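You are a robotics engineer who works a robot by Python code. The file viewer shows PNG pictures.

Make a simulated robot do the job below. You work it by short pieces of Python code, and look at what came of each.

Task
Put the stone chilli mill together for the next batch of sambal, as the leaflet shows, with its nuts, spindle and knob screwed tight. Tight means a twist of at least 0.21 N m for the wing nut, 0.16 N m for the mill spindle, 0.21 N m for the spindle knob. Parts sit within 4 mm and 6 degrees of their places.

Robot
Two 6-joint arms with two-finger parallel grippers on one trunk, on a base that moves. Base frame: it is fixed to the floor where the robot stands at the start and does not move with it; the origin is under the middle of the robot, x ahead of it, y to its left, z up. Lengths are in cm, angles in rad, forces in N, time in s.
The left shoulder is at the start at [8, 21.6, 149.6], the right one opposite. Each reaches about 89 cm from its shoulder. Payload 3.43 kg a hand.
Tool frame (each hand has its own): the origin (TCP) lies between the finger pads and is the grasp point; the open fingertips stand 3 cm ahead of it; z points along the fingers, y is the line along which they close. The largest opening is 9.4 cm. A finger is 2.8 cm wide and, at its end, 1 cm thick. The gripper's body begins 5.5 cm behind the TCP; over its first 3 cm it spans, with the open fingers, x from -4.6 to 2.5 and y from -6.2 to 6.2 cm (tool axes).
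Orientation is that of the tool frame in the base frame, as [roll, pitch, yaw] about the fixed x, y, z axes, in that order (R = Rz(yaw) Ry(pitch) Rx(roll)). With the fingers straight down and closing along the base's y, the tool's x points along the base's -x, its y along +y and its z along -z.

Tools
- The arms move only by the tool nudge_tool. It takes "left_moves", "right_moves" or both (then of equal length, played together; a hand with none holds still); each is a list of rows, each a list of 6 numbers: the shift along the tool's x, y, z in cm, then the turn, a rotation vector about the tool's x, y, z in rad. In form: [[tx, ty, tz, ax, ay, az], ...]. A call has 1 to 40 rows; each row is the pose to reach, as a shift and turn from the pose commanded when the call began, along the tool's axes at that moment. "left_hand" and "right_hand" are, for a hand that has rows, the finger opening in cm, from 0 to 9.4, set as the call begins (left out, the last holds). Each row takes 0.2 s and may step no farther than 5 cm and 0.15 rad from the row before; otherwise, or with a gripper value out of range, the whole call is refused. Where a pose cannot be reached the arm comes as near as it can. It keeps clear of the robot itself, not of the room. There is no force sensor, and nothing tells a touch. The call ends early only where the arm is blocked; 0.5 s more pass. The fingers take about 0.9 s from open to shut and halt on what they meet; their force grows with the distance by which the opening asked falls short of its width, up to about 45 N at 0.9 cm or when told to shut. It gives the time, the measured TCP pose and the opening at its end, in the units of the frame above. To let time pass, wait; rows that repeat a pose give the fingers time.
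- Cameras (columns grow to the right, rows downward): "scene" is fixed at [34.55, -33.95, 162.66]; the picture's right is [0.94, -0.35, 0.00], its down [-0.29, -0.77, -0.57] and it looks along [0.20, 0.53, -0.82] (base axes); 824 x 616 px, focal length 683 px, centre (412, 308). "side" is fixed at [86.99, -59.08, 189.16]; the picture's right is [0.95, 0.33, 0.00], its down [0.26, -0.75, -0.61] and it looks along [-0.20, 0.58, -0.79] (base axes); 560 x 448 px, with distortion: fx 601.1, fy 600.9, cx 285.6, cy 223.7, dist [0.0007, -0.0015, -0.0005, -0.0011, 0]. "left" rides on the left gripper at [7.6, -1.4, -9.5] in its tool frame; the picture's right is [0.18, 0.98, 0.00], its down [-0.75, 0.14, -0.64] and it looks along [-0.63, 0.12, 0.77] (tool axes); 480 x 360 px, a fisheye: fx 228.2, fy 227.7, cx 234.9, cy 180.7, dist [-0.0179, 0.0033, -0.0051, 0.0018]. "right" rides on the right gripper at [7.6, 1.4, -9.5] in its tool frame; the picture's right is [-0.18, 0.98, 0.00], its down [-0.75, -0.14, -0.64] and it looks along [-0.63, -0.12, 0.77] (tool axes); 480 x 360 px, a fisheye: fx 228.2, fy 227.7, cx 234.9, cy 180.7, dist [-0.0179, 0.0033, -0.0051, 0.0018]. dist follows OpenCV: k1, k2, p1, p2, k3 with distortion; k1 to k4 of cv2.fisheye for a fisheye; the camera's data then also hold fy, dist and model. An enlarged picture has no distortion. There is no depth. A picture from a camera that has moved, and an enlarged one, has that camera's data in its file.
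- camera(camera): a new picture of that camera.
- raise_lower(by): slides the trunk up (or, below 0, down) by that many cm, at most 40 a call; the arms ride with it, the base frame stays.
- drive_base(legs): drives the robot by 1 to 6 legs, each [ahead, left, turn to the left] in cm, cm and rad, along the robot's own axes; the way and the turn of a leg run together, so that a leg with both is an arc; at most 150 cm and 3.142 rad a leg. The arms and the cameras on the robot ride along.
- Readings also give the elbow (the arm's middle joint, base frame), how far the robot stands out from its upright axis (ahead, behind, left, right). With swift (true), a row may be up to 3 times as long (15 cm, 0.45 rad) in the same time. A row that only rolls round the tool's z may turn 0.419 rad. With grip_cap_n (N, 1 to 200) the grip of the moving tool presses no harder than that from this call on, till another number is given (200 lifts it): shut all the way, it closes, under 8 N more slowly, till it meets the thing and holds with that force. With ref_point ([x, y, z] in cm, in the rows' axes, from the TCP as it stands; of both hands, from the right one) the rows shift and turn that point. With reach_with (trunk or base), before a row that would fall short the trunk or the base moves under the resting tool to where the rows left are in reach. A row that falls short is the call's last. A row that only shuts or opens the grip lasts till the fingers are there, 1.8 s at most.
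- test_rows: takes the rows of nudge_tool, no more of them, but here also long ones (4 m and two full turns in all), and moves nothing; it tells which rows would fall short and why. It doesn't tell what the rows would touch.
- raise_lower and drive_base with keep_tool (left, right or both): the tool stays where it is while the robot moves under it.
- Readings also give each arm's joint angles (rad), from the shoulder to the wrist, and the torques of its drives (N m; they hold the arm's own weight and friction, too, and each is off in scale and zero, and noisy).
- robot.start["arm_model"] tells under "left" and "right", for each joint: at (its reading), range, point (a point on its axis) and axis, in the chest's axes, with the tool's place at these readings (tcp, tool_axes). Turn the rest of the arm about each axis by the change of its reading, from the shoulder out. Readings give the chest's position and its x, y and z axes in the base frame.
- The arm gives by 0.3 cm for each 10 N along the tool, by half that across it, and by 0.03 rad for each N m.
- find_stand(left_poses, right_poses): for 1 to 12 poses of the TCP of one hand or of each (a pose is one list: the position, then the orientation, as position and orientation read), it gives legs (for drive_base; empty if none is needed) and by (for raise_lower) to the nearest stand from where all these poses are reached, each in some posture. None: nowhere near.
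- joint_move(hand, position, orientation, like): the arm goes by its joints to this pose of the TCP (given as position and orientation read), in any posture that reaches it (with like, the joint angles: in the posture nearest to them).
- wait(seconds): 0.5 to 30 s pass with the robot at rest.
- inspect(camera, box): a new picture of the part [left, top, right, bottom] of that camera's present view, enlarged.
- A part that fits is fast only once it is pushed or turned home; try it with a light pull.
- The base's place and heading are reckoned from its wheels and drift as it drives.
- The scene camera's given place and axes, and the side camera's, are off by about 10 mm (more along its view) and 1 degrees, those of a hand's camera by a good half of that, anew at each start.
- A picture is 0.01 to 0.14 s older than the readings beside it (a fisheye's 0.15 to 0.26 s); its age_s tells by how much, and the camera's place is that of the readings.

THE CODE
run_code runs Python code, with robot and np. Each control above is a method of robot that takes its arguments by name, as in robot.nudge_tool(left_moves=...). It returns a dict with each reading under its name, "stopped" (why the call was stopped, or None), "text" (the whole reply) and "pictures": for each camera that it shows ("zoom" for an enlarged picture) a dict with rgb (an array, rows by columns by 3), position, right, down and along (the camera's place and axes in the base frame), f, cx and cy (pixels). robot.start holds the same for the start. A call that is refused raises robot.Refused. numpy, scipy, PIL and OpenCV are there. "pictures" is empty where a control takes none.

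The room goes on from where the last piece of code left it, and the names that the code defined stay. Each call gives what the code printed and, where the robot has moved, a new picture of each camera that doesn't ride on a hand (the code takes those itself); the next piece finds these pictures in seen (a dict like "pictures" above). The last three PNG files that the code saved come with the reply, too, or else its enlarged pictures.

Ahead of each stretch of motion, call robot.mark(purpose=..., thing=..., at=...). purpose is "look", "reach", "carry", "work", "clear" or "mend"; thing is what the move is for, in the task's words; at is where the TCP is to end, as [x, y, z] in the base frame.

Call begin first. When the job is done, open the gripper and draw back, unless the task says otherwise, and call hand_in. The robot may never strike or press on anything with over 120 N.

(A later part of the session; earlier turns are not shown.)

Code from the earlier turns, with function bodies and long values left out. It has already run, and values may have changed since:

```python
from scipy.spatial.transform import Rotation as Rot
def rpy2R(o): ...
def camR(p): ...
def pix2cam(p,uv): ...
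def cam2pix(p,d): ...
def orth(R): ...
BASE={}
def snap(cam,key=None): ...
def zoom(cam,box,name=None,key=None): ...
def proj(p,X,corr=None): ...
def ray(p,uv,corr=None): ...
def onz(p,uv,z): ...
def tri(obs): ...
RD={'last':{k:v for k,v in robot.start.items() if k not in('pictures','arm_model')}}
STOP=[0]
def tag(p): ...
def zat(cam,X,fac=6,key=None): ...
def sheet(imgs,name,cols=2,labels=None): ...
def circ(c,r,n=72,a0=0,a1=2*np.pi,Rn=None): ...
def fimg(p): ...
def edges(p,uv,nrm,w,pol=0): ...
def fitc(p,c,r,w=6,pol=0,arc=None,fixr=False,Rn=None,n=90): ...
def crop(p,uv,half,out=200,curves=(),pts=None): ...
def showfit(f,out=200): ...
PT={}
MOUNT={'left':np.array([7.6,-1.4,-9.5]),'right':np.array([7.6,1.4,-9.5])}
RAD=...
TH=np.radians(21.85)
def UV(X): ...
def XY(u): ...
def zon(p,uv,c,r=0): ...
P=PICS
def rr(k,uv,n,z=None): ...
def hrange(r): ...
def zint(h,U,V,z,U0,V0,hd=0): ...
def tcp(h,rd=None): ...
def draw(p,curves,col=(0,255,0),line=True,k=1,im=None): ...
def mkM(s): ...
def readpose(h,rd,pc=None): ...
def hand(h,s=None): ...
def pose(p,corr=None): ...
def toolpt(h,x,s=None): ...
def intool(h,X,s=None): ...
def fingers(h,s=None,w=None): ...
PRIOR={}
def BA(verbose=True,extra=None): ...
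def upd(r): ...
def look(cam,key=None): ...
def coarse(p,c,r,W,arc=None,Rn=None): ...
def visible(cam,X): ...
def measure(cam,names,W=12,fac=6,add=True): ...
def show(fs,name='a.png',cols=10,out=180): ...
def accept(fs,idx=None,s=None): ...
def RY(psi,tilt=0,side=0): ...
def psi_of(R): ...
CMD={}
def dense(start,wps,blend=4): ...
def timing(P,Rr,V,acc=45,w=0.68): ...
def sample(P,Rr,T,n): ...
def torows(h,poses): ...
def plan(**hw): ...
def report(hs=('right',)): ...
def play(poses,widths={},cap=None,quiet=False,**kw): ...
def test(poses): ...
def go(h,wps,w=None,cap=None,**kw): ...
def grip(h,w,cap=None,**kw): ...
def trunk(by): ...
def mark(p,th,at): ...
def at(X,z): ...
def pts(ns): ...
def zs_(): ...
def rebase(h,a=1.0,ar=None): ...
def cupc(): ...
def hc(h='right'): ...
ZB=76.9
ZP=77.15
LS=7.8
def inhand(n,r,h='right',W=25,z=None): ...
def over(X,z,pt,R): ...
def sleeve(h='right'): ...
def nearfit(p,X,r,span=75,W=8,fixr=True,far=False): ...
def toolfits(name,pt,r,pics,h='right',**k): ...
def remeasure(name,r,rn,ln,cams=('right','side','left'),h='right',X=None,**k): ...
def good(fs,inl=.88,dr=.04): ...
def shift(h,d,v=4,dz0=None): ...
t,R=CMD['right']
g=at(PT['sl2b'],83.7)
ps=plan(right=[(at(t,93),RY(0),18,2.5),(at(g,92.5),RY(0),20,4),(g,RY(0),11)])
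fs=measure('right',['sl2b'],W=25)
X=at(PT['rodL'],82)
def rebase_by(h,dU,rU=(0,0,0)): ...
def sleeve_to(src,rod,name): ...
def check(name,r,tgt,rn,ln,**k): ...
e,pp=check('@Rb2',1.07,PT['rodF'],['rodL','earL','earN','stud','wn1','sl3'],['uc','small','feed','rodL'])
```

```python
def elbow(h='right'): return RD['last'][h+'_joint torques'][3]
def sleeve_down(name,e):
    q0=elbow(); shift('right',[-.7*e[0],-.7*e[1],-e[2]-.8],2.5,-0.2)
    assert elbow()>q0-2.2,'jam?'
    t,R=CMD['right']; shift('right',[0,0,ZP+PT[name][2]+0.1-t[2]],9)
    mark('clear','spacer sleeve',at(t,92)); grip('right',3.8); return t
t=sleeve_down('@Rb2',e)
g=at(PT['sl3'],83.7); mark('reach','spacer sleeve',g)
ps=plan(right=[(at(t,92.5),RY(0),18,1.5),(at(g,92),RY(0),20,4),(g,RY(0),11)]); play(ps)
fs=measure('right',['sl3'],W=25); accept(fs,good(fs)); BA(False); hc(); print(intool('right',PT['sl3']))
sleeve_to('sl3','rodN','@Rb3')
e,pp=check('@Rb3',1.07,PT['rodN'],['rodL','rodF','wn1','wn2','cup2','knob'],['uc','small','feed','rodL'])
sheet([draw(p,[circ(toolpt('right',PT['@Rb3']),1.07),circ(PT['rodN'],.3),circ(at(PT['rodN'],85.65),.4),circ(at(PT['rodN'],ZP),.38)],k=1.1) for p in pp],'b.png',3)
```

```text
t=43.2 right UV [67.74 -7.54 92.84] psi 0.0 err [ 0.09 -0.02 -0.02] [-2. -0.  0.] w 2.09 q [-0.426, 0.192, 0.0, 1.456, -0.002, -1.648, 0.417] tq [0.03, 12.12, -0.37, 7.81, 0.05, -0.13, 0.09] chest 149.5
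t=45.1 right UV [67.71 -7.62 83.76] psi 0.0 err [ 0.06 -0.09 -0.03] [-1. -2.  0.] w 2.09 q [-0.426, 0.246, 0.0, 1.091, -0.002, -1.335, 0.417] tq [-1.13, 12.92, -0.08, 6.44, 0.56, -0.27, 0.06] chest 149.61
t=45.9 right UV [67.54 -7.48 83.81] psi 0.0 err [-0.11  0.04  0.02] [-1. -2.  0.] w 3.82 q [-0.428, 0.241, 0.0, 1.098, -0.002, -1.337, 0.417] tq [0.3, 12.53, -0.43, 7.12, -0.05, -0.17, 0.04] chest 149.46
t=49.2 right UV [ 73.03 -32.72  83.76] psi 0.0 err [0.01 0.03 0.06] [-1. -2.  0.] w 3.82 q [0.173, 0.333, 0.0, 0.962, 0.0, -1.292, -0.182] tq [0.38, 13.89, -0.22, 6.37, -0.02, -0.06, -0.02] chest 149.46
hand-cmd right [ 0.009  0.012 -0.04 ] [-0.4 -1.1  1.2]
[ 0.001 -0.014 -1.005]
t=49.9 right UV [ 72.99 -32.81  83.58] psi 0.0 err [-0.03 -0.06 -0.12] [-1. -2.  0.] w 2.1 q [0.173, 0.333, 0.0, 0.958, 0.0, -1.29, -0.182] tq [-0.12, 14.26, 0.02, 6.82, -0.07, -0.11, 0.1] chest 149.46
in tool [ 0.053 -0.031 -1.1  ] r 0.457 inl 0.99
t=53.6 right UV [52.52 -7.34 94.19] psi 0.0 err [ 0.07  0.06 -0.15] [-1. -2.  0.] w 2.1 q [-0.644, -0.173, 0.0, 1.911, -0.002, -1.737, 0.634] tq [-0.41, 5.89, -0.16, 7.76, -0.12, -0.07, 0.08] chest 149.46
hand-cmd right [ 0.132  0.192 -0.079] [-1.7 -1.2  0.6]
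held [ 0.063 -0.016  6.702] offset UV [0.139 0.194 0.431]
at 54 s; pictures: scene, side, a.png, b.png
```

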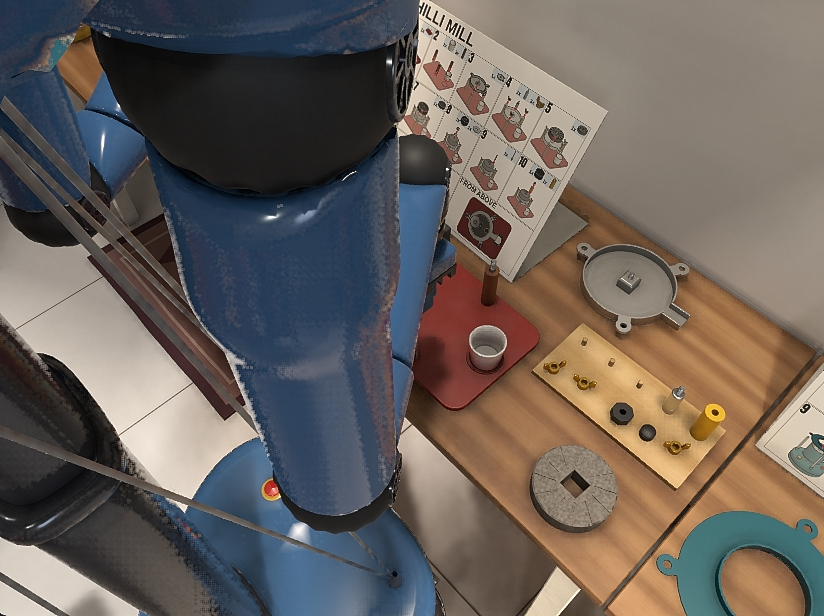

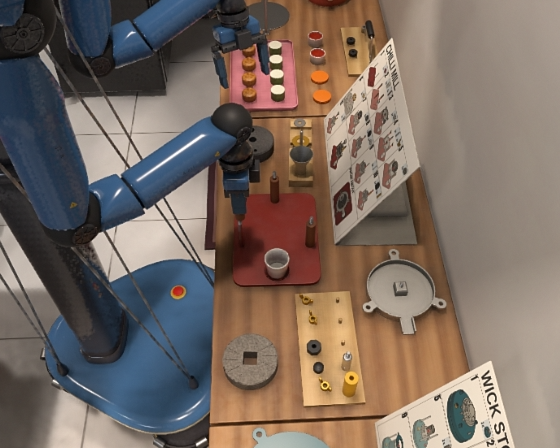

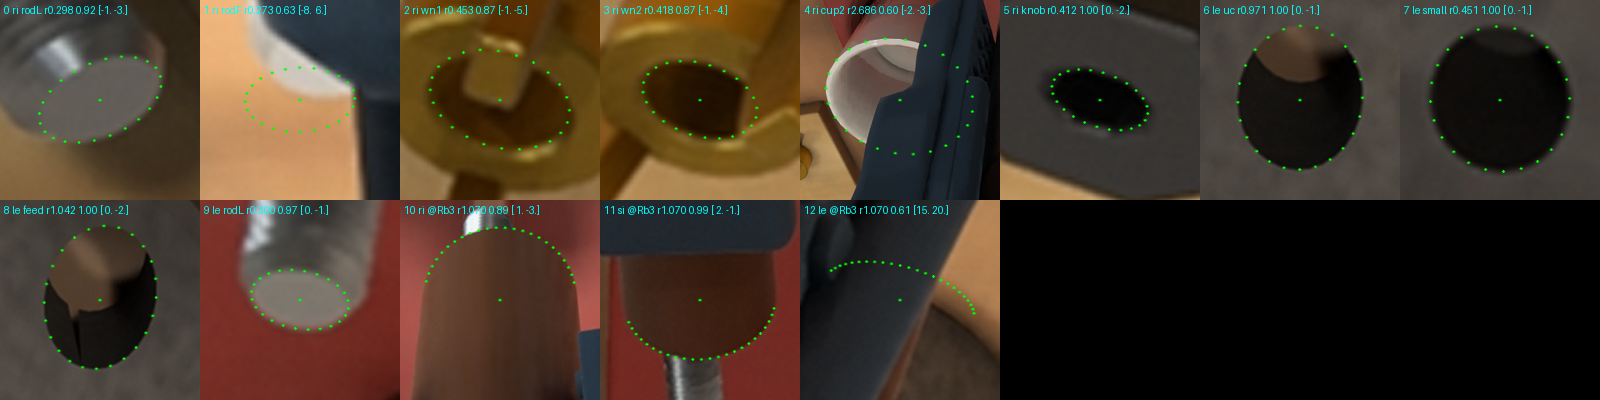

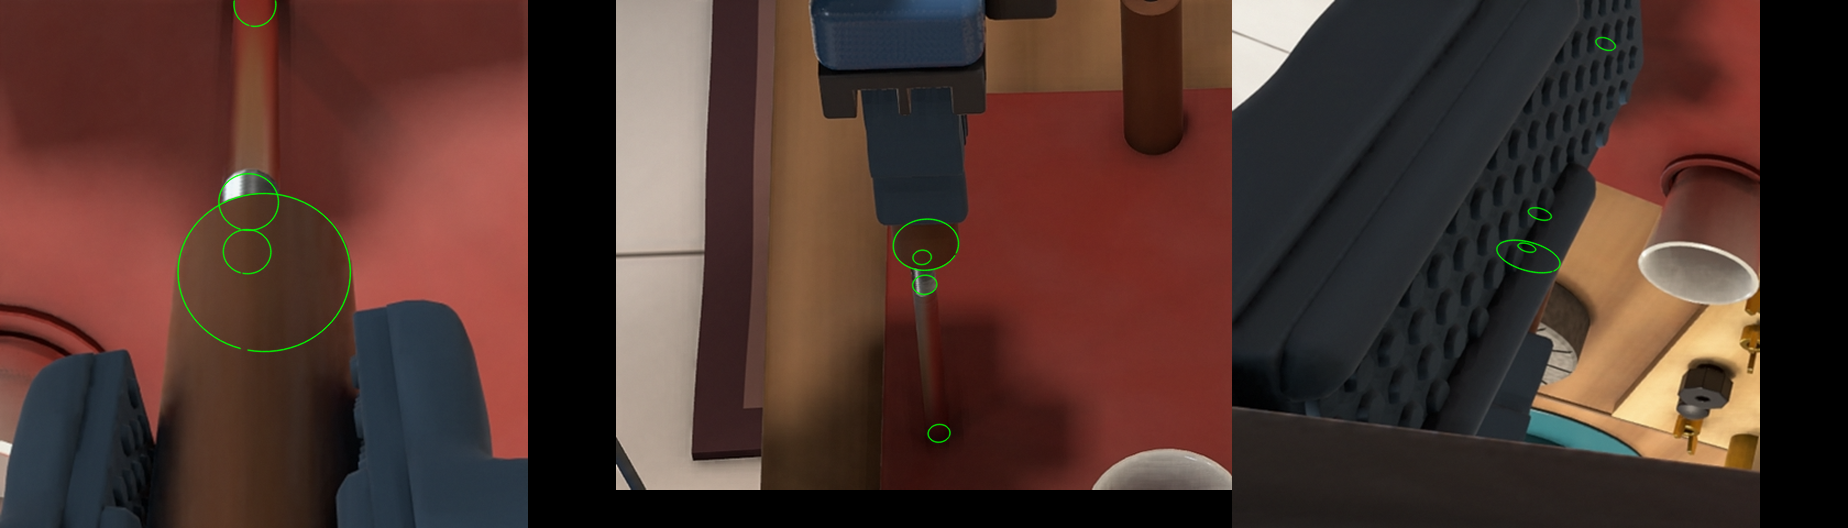

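```python
t=sleeve_down('@Rb3',e*[1.25,1.25,1])
# tray geometry from the earlier pictures
cT=(PT['earL']+PT['earF']+PT['earN'])/3; cM=(PT['rodL']+PT['rodF']+PT['rodN'])/3
def triang(c,ns): return np.mean([(np.degrees(np.arctan2(*UV(PT[n]-c)[[1,0]]))-a+180)%360-180 for n,a in zip(ns,(90,-30,210))])
aT=triang(cT,('earL','earF','earN')); aM=triang(cM,('rodL','rodF','rodN'))
print('tray',UV(cT),aT,'stud',UV(PT['stud']),'mill',UV(cM),aM,[np.linalg.norm(PT[n]-cT) for n in('earL','earF','earN')],[np.linalg.norm(PT[n]-cM) for n in('rodL','rodF','rodN')])
def sq(c,hw,a): 
    Q=Rot.from_euler('z',TH+np.radians(a)).as_matrix(); return np.array(c)+np.array([[hw,hw,0],[hw,-hw,0],[-hw,-hw,0],[-hw,hw,0],[hw,hw,0]])@Q.T
for nm,a,b in[('boss bottom corner',(408,384),(326,285)),('boss bottom corner2',(339,335),(251,287)),('boss top corner',(420,349),(326,259))]:
    print(nm,*tri([(P['scene_tray'],np.array(a)+.5),(P['side_tray'],np.array(b)+.5)]))
cs=[sq(at(cT,z),1.3,aT) for z in(76.3,78.3)]+[circ(at(cT,cT[2]),7.1),circ(at(cT,cT[2]),6.85)]
sheet([draw(P['scene_tray'],cs,k=2)],'a.png',1); sheet([draw(P['side_tray'],cs,k=3)],'b.png',1)
```

```text
t=54.4 right UV [52.3  -7.54 93.11] psi 0.0 err [-0.02  0.04  0.  ] [-1. -2.  0.] w 2.1 q [-0.642, -0.182, 0.0, 1.878, -0.002, -1.695, 0.632] tq [-0.42, 6.38, 0.08, 7.28, -0.01, -0.17, 0.13] chest 149.46
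t=56.2 right UV [52.41 -7.64 83.9 ] psi 0.0 err [ 0.09 -0.06 -0.05] [-1. -2.  0.] w 2.1 q [-0.642, -0.148, 0.0, 1.562, -0.002, -1.412, 0.632] tq [0.41, 4.88, -0.19, 6.12, -0.17, -0.59, 0.02] chest 149.45
t=57.1 right UV [52.4  -7.54 83.93] psi 0.0 err [ 0.07  0.04 -0.02] [-2. -2.  0.] w 3.82 q [-0.641, -0.15, 0.0, 1.562, -0.002, -1.41, 0.632] tq [0.13, 6.04, -0.07, 7.25, -0.01, -0.11, 0.1] chest 149.46
tray [ 86.737 -20.426  78.043] 1.112164189199035 stud [ 86.765 -20.412  79.632] mill [60.201 -3.002 87.126] -0.511125863986706 [np.float64(8.991230460159011), np.float64(8.98693990342165), np.float64(8.976865637628496)] [np.float64(9.000887035002235), np.float64(8.986033996143366), np.float64(8.995847262295161)]
boss bottom corner [90.012 14.29  72.792] [0.607 0.607]
boss bottom corner2 [87.561 14.336 73.993] [0.952 0.952]
boss top corner [89.734 14.118 74.908] [0.534 0.534]
at 57 s; pictures: scene, side, a.png, b.png
```

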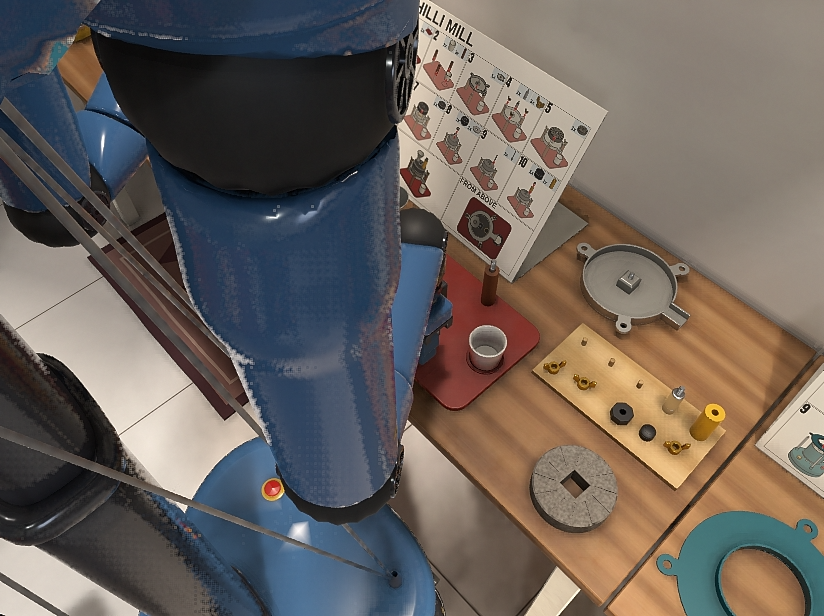

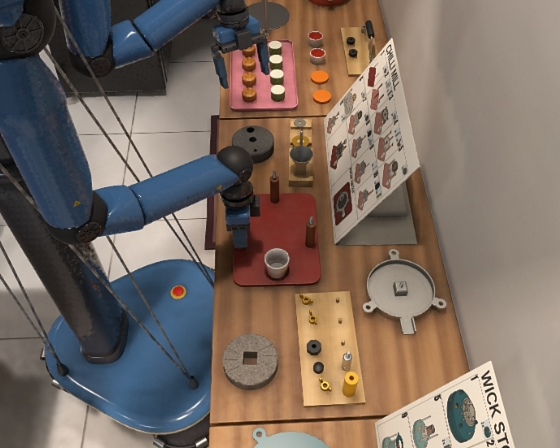

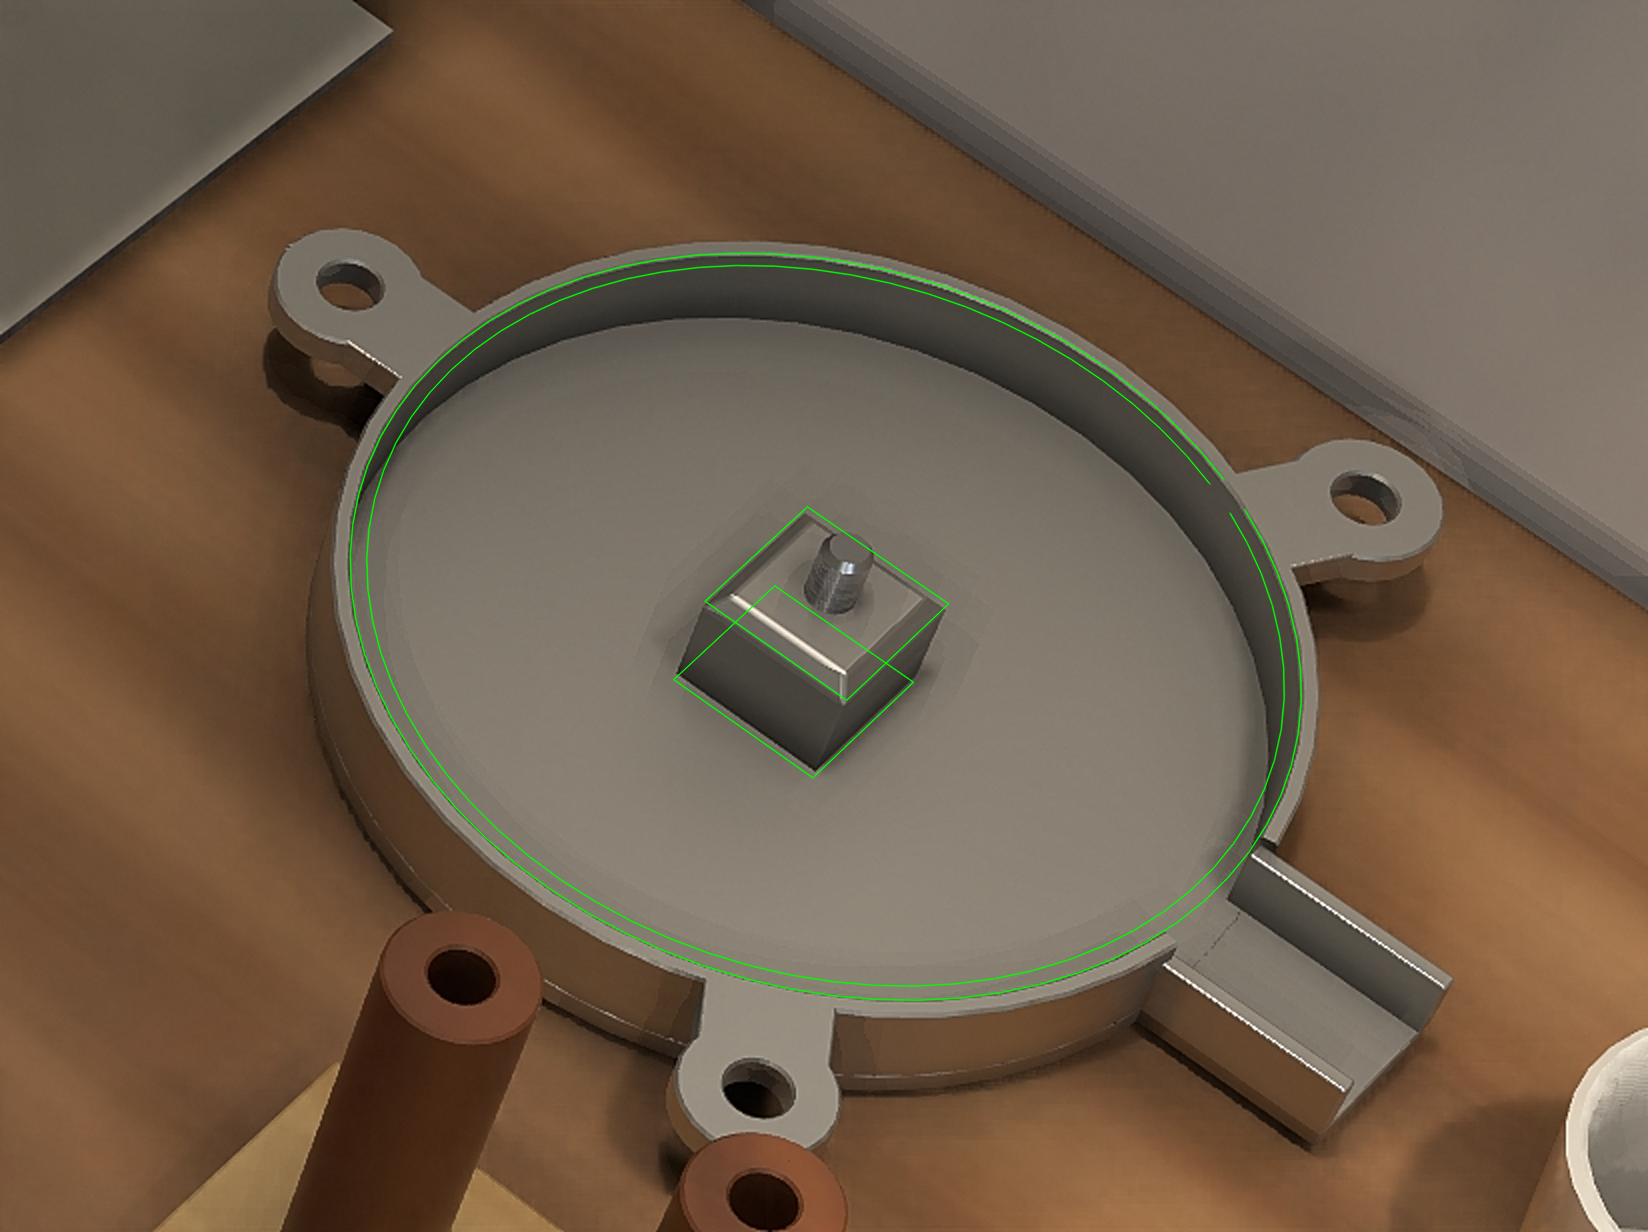

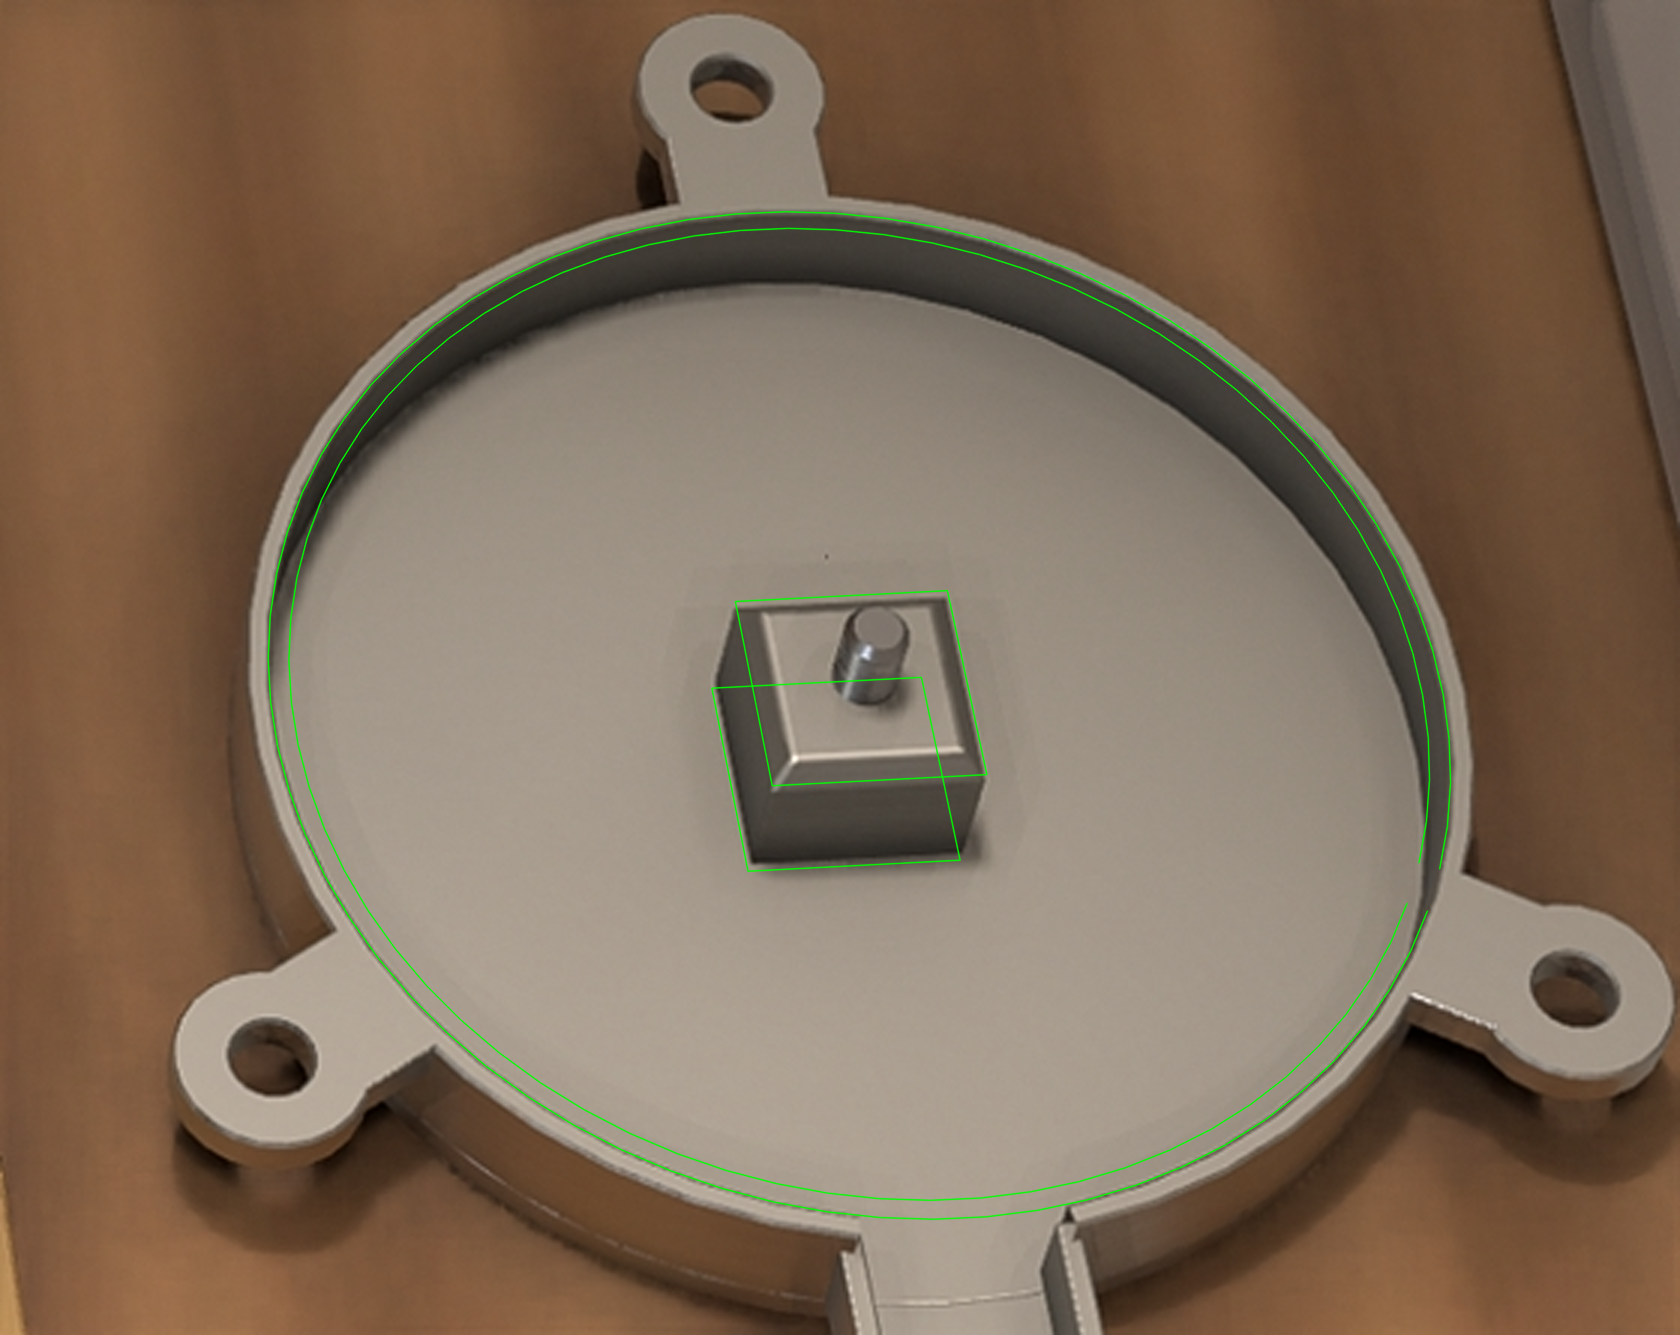

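```python
rebase_by('right',[.04,0,-.03],[-1,-1.3,.8])
g=at(cT,100.3); mark('reach','tray',at(cT,79.65))
ps=plan(right=[(at(CMD['right'][0],94),RY(0),18,2.5),(g,RY(aT),20)]); tx=test(ps); assert 'short' not in tx,tx
play(ps,{'right':4.6}); trunk(-16)
fs=measure('right',['earL','earN','earF','stud','spt','yel'],W=20); show(fs,out=240); accept(fs,good(fs,.85,.05)); BA(False); hc()
cT=(PT['earL']+PT['earF']+PT['earN'])/3; print(intool('right',cT),triang(cT,('earL','earF','earN')))
```

```text
t=60.5 right UV [ 86.8  -20.39 100.3 ] psi 1.0 err [0.06 0.04 0.  ] [-1.  1. -2.] w 4.61 q [-0.084, 0.705, 0.0, 0.874, -0.002, -1.58, 0.056] tq [-0.1, 19.22, -0.08, 7.13, -0.14, -0.12, 0.12] chest 149.46
t=63.0 left UV [53.8  25.09 86.23] psi -65.0 err [-0.25  0.07  0.  ] [ 1. -1.  0.] w 9.42 q [0.48, -0.265, 0.0, 2.206, 0.283, -1.932, -1.504] tq [0.26, 3.0, -0.16, 7.66, 0.26, 0.17, -0.11] chest 133.92
t=63.0 right UV [ 86.8  -20.5   84.39] psi 1.0 err [ 0.06 -0.07  0.09] [-1. -0. -2.] w 4.61 q [-0.084, 0.705, 0.0, 0.862, -0.002, -1.567, 0.056] tq [0.0, 19.61, -0.3, 7.09, -0.02, -0.16, 0.08] chest 133.92
hand-cmd right [ 0.064  0.086 -0.028] [-1.5  0.3  0.1]
[ 0.077 -0.081  6.21 ] 1.0677009065629193
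at 63 s; pictures: scene, side, a.png
```

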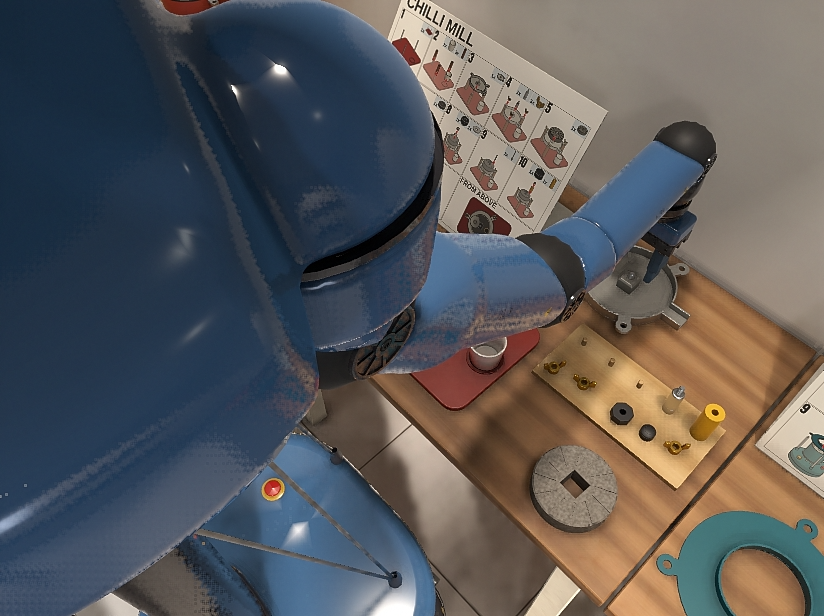

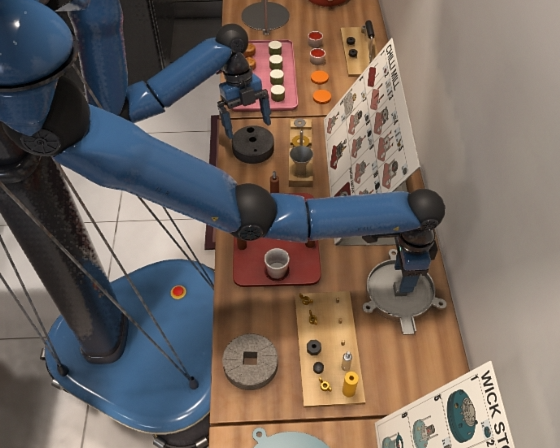

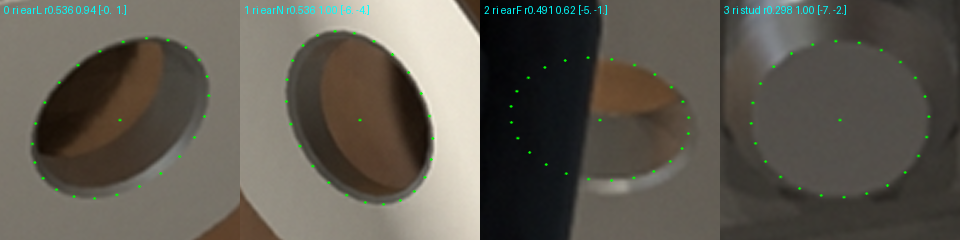

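```python
RAD.update(earL=.535,earN=.535,earF=.535)
g=at(cT,79.7)+XY([-.05,-.06,0]); go('right',[(g,RY(aT),8)]); grip('right',0)
fs=measure('right',['earL','earN','stud'],W=20)+measure('side',['earN','earF'],W=8)+measure('scene',['earN','earF'],W=8); show(fs,out=240,cols=7)
p1=zat('right',toolpt('right',[0,0,2]),2)
sheet([draw(p1,fingers('right'),k=2)],'b.png',1)
```

```text
t=64.2 right UV [ 86.64 -20.49  79.85] psi 1.0 err [-0.03  0.    0.15] [-1. -0. -2.] w 4.61 q [-0.082, 0.75, 0.0, 0.63, -0.002, -1.381, 0.056] tq [-0.32, 19.8, -0.55, 6.94, -0.08, -0.14, 0.04] chest 133.92
t=65.6 right UV [ 86.65 -20.48  79.81] psi 1.0 err [-0.02  0.01  0.11] [-1.  1. -2.] w 2.55 q [-0.082, 0.75, 0.0, 0.628, -0.002, -1.381, 0.056] tq [0.43, 22.49, -0.08, 8.06, 0.01, -0.16, 0.07] chest 133.78
at 66 s; pictures: scene, side, a.png, b.png
```

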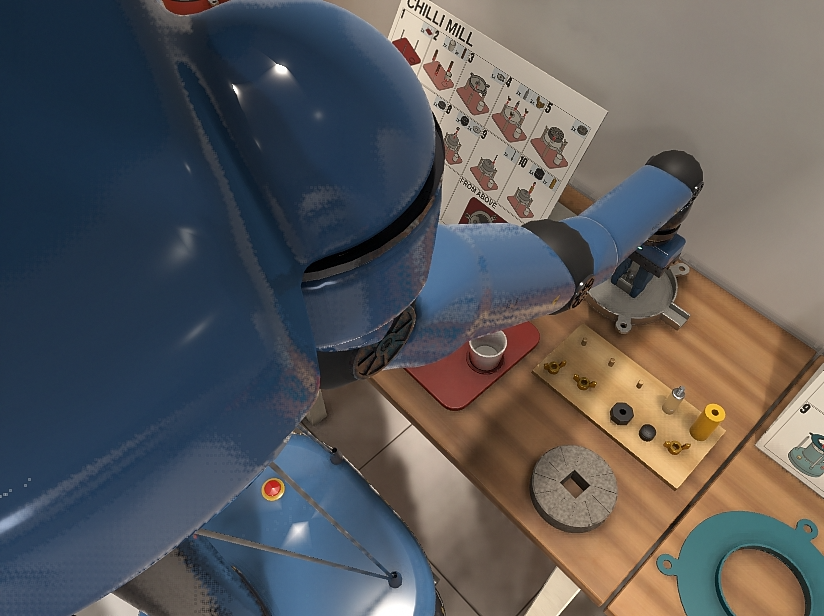

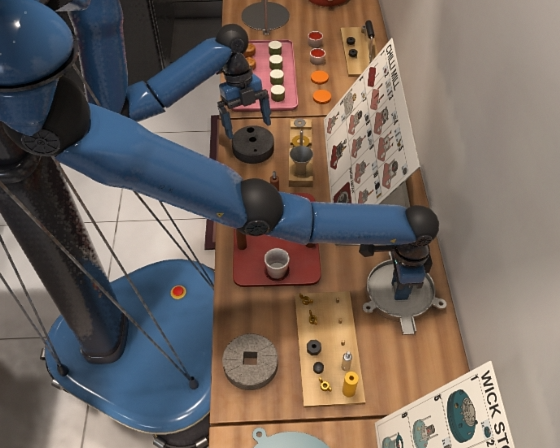

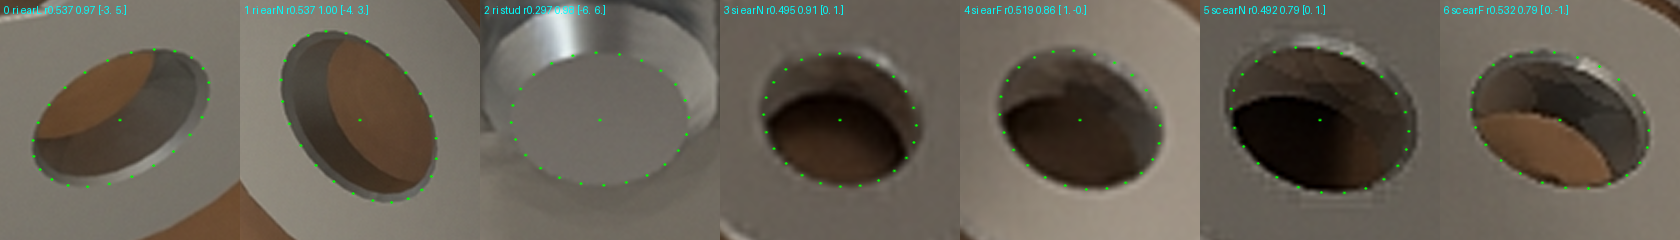

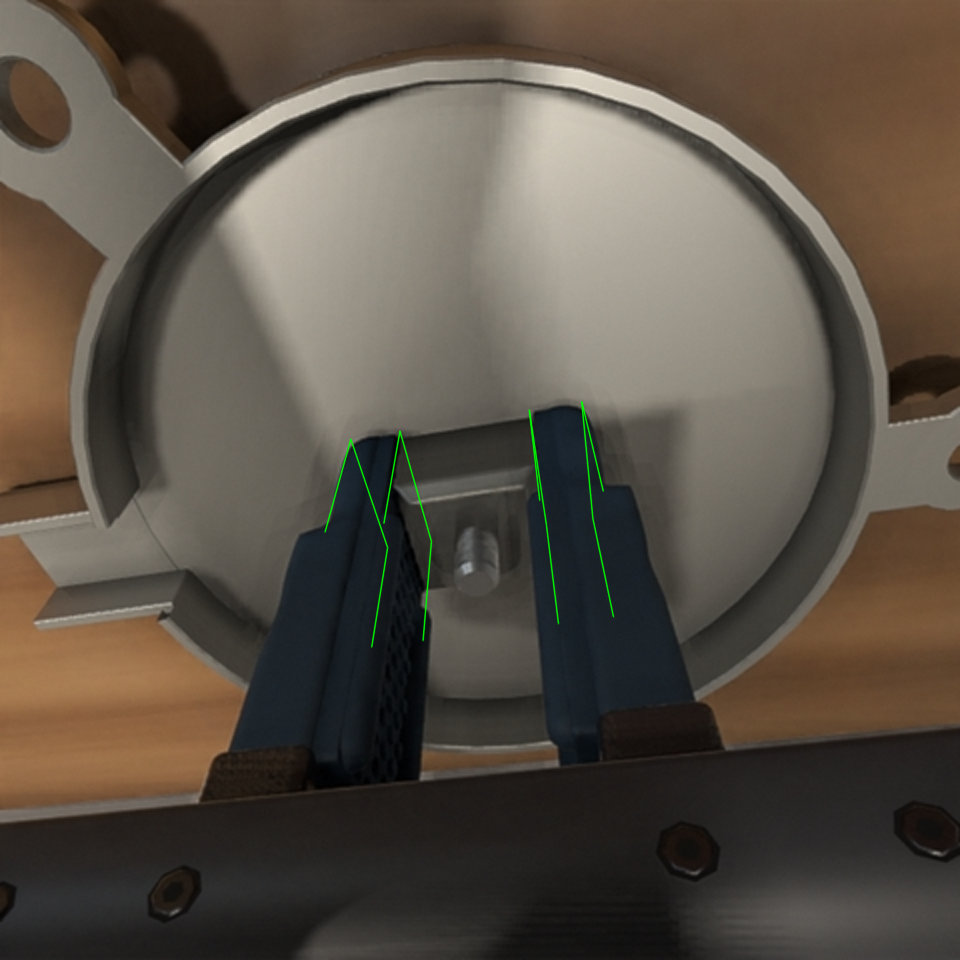

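```python
accept(fs,[0,1,2]); BA(False)
for n in('earL','earN','earF','stud'):
    PT['@R'+n]=intool('right',PT[n]); PRIOR['@R'+n]=(PT['@R'+n].copy(),0.06); RAD['@R'+n]=RAD[n]; print(n,PT['@R'+n])
cTt=(PT['@RearL']+PT['@RearN']+PT['@RearF'])/3
cM=(PT['rodL']+PT['rodF']+PT['rodN'])/3; aM=triang(cM,('rodL','rodF','rodN'))
dpsi=psi_of(hand('right')[1])-triang(cT,('earL','earF','earN')); print(cTt,dpsi,aM)
mark('carry','tray',over(cM,85.5,cTt,RY(aM)))
trunk(16)
Rm=RY(aM+dpsi); g=over(cM,88.5,cTt,Rm)+XY([-.05,-.05,0])
t=CMD['right'][0]
ps=plan(right=[(t+XY([-10,1,0]),RY(aT),16,7),(at(g,95),Rm,16,2.5),(g,Rm,6)]); tx=test(ps); assert 'short' not in tx,tx; play(ps)
def mtool(cam,names,W=12):
    if BASE[cam].get('stop')!=STOP[0]: look(cam)
    o=[]
    for n in names:
        h='right' if n[1]=='R' else 'left'; X=toolpt(h,PT[n])
        if not visible(cam,X): continue
        R,t=pose(BASE[cam]); p=zat(cam,X,min(6,np.linalg.norm(X-t)/RAD[n]*.62) if cam in MOUNT else 6); f=fitc(p,coarse(p,X,RAD[n],W),RAD[n],w=3)
        if f: f['n']=n; f['d']=f['uv']-proj(p,X)[0]; o.append(f)
    return o
E3=['@RearL','@RearN','@RearF']
fs=mtool('right',E3[:2]+['@Rstud'])+mtool('side',E3)+mtool('left',E3)+mtool('scene',E3[2:])+measure('left',['uc','small','feed'])+measure('right',['small','uc','wn1','fun'])
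show(fs,out=220,cols=8)
pp=[zat('right',PT['rodN']),zat('right',PT['rodL']),zat('left',PT['rodL']),zat('side',PT['rodN']),zat('side',PT['rodF'])]
sheet([draw(p,[circ(PT[n],.3) for n in('rodL','rodN','rodF')]) for p in pp],'b.png',3)
```

```text
earL [-0.134  8.967  1.548]
earN [ 7.657 -4.51   1.569]
earF [-7.896 -4.525  1.557]
stud [-0.126 -0.025 -0.039]
[-0.125 -0.023  1.558] 0.057160236890164695 -0.5292079314406237
t=68.1 left UV [ 53.94  24.97 101.94] psi -64.9 err [-0.12 -0.05 -0.29] [ 2. -0.  2.] w 9.42 q [0.476, -0.264, 0.0, 2.211, 0.283, -1.937, -1.497] tq [0.0, 3.41, -0.1, 7.6, 0.38, 0.08, 0.01] chest 149.58
t=68.1 right UV [ 86.53 -20.52  95.67] psi 1.0 err [-0.14 -0.03 -0.03] [-1.  1. -2.] w 2.55 q [-0.082, 0.742, 0.0, 0.658, -0.002, -1.401, 0.056] tq [0.03, 22.95, -0.44, 8.8, -0.06, -0.17, 0.04] chest 149.58
t=71.4 right UV [60.07 -3.02 90.23] psi -0.5 err [0.05 0.01 0.17] [-1.  0. -1.] w 2.55 q [-0.62, 0.066, 0.0, 1.532, 0.0, -1.599, 0.621] tq [-0.28, 11.73, -0.07, 8.9, -0.1, -0.26, 0.09] chest 149.6
at 71 s; pictures: scene, side, a.png, b.png
```

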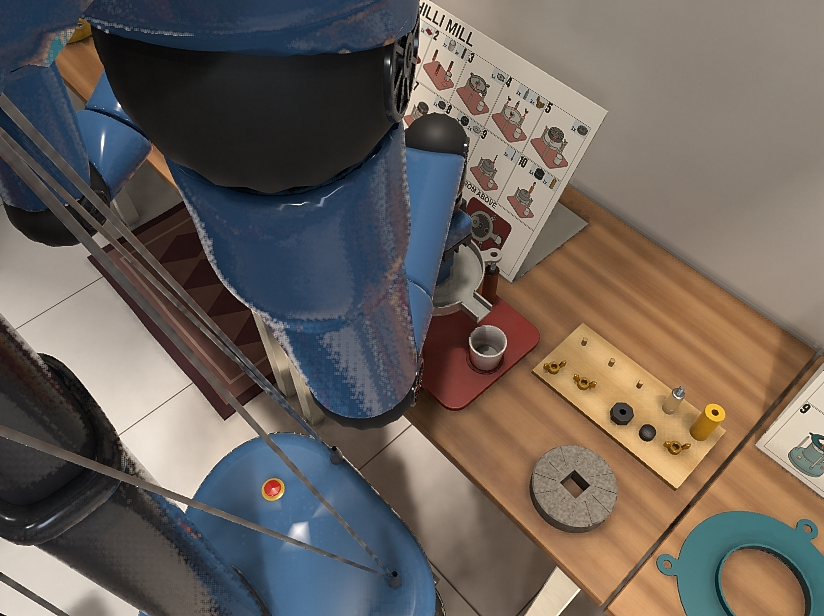

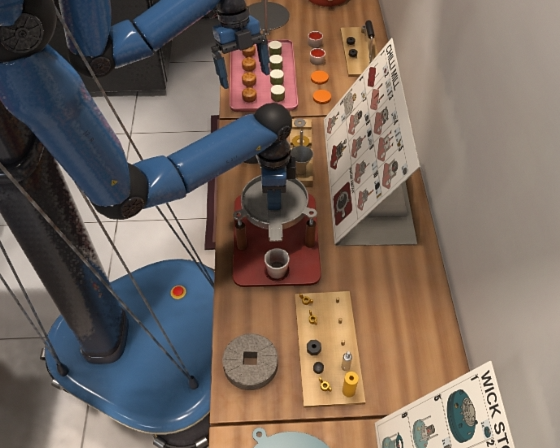

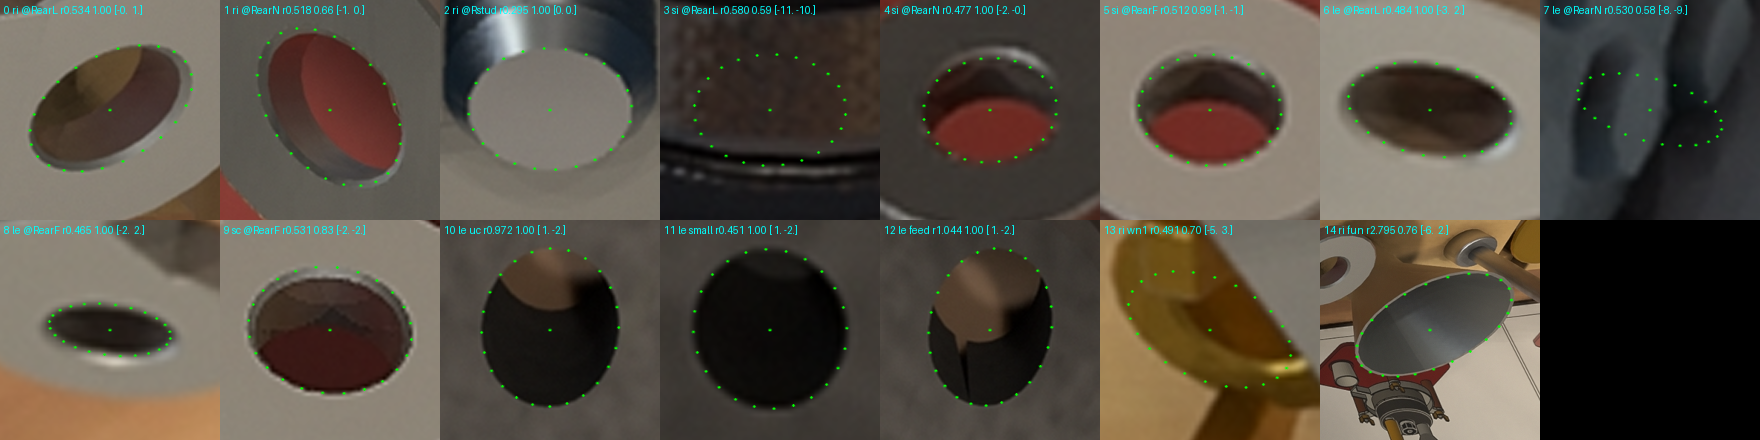

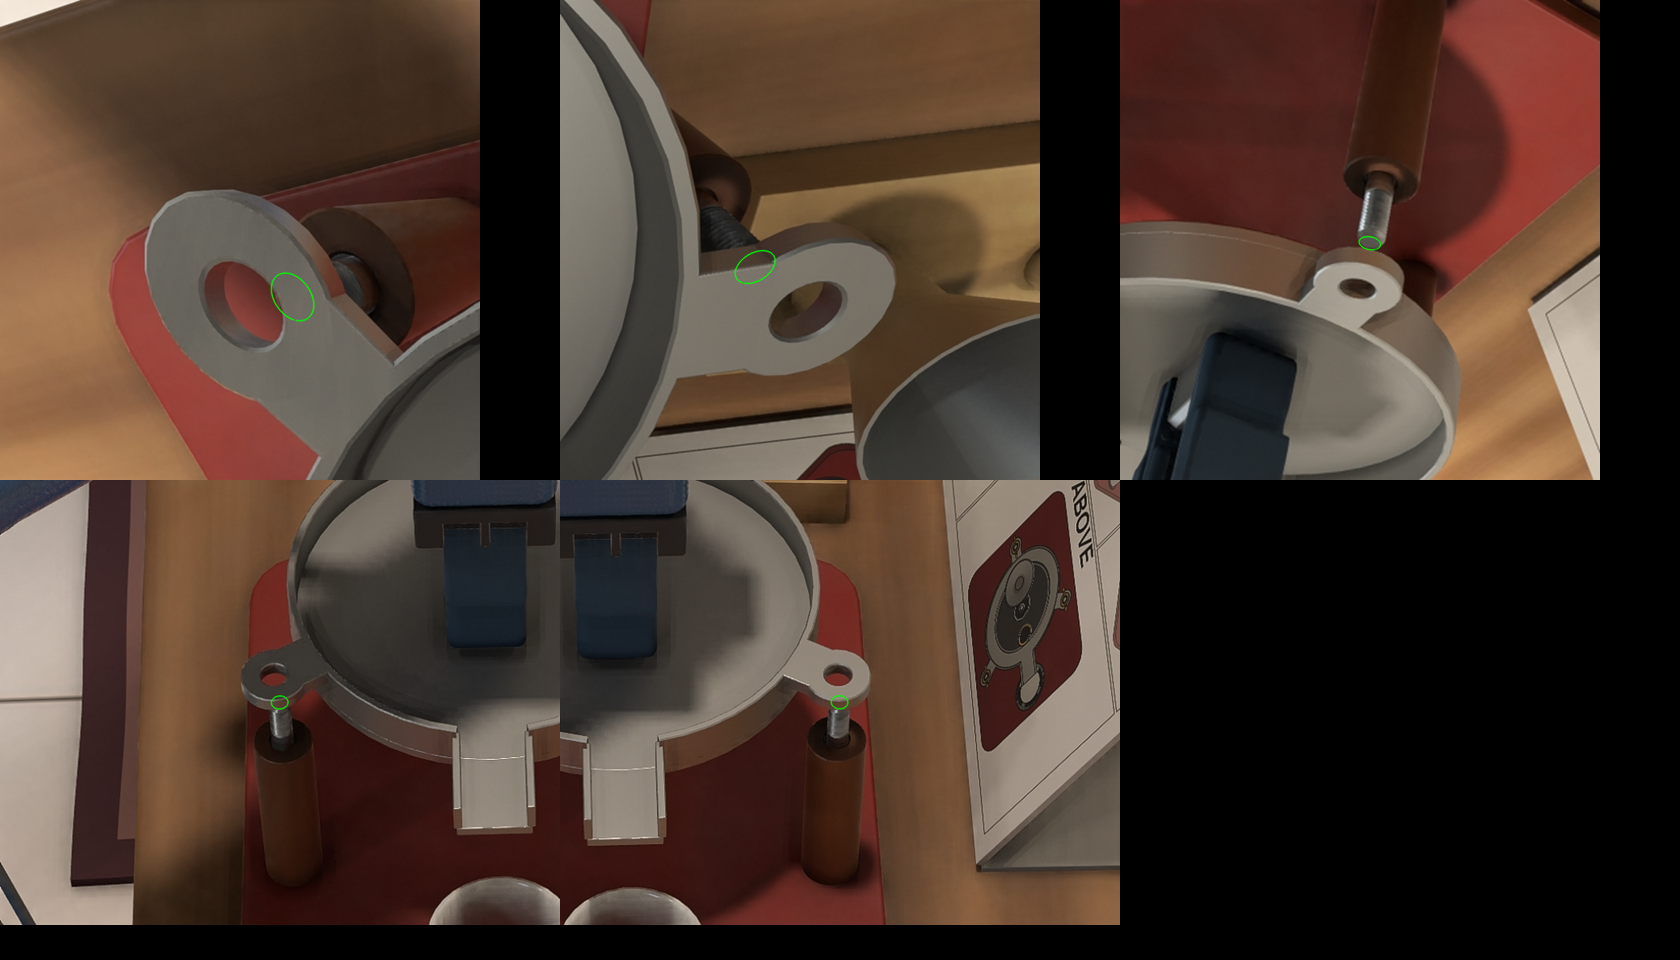

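```python
accept(fs,[0,2,5,10,11,12]); accept(fs,[1,4,6,8,9],s=1.0); accept(fs,[14],s=2); f2=measure('left',['rodL'],W=6); accept(f2,good(f2,.7)); BA(False); hc()
ES=np.array([toolpt('right',PT['@Rear'+k])-PT['rod'+k] for k in 'LNF']); print(UV(ES)); print([f['inl'] for f in f2])
show(f2,out=200)
```

```text
hand-cmd right [-0.07   0.085  0.209] [0.2 1.3 0.2]
[[-0.147  0.004  1.631]
 [-0.12   0.017  1.576]
 [-0.131  0.029  1.586]]
[np.float64(0.7111111111111111)]
at 71 s; pictures: a.png
```

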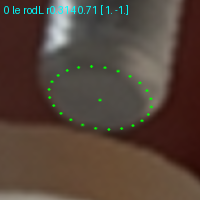

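```python
e=ES.mean(0); q0=elbow()
shift('right',[-e[0],-e[1],-1.9],2.5,-0.4)
assert elbow()>q0-2.2,'jam?'
shift('right',[0,0,-1.35],2.5)
fs=mtool('right',E3[:2]+['@Rstud'])+measure('right',['rodL','rodN'],W=15)+measure('side',['rodN','rodF'],W=6)
show(fs,out=220,cols=8)
pp=[zat('right',PT['rodN']),zat('right',PT['rodL']),zat('left',PT['rodL']) if look('left') else 0,zat('side',PT['rodN']),zat('side',PT['rodF'])]
sheet(pp,'b.png',3)
```

```text
t=72.7 right UV [60.09 -2.94 88.4 ] psi -0.5 err [-0.06  0.11  0.24] [-3.  0. -1.] w 2.55 q [-0.618, 0.077, 0.0, 1.457, 0.0, -1.534, 0.618] tq [0.18, 12.45, 0.27, 9.46, 0.04, -0.15, -0.02] chest 149.6
t=73.6 right UV [60.16 -2.92 87.82] psi -0.5 err [-0.    0.13  1.01] [-3.  2. -1.] w 2.55 q [-0.616, 0.087, 0.0, 1.422, 0.0, -1.515, 0.616] tq [0.04, 7.06, -0.26, 4.6, 0.19, 0.79, 0.11] chest 149.64
at 74 s; pictures: scene, side, a.png, b.png
```

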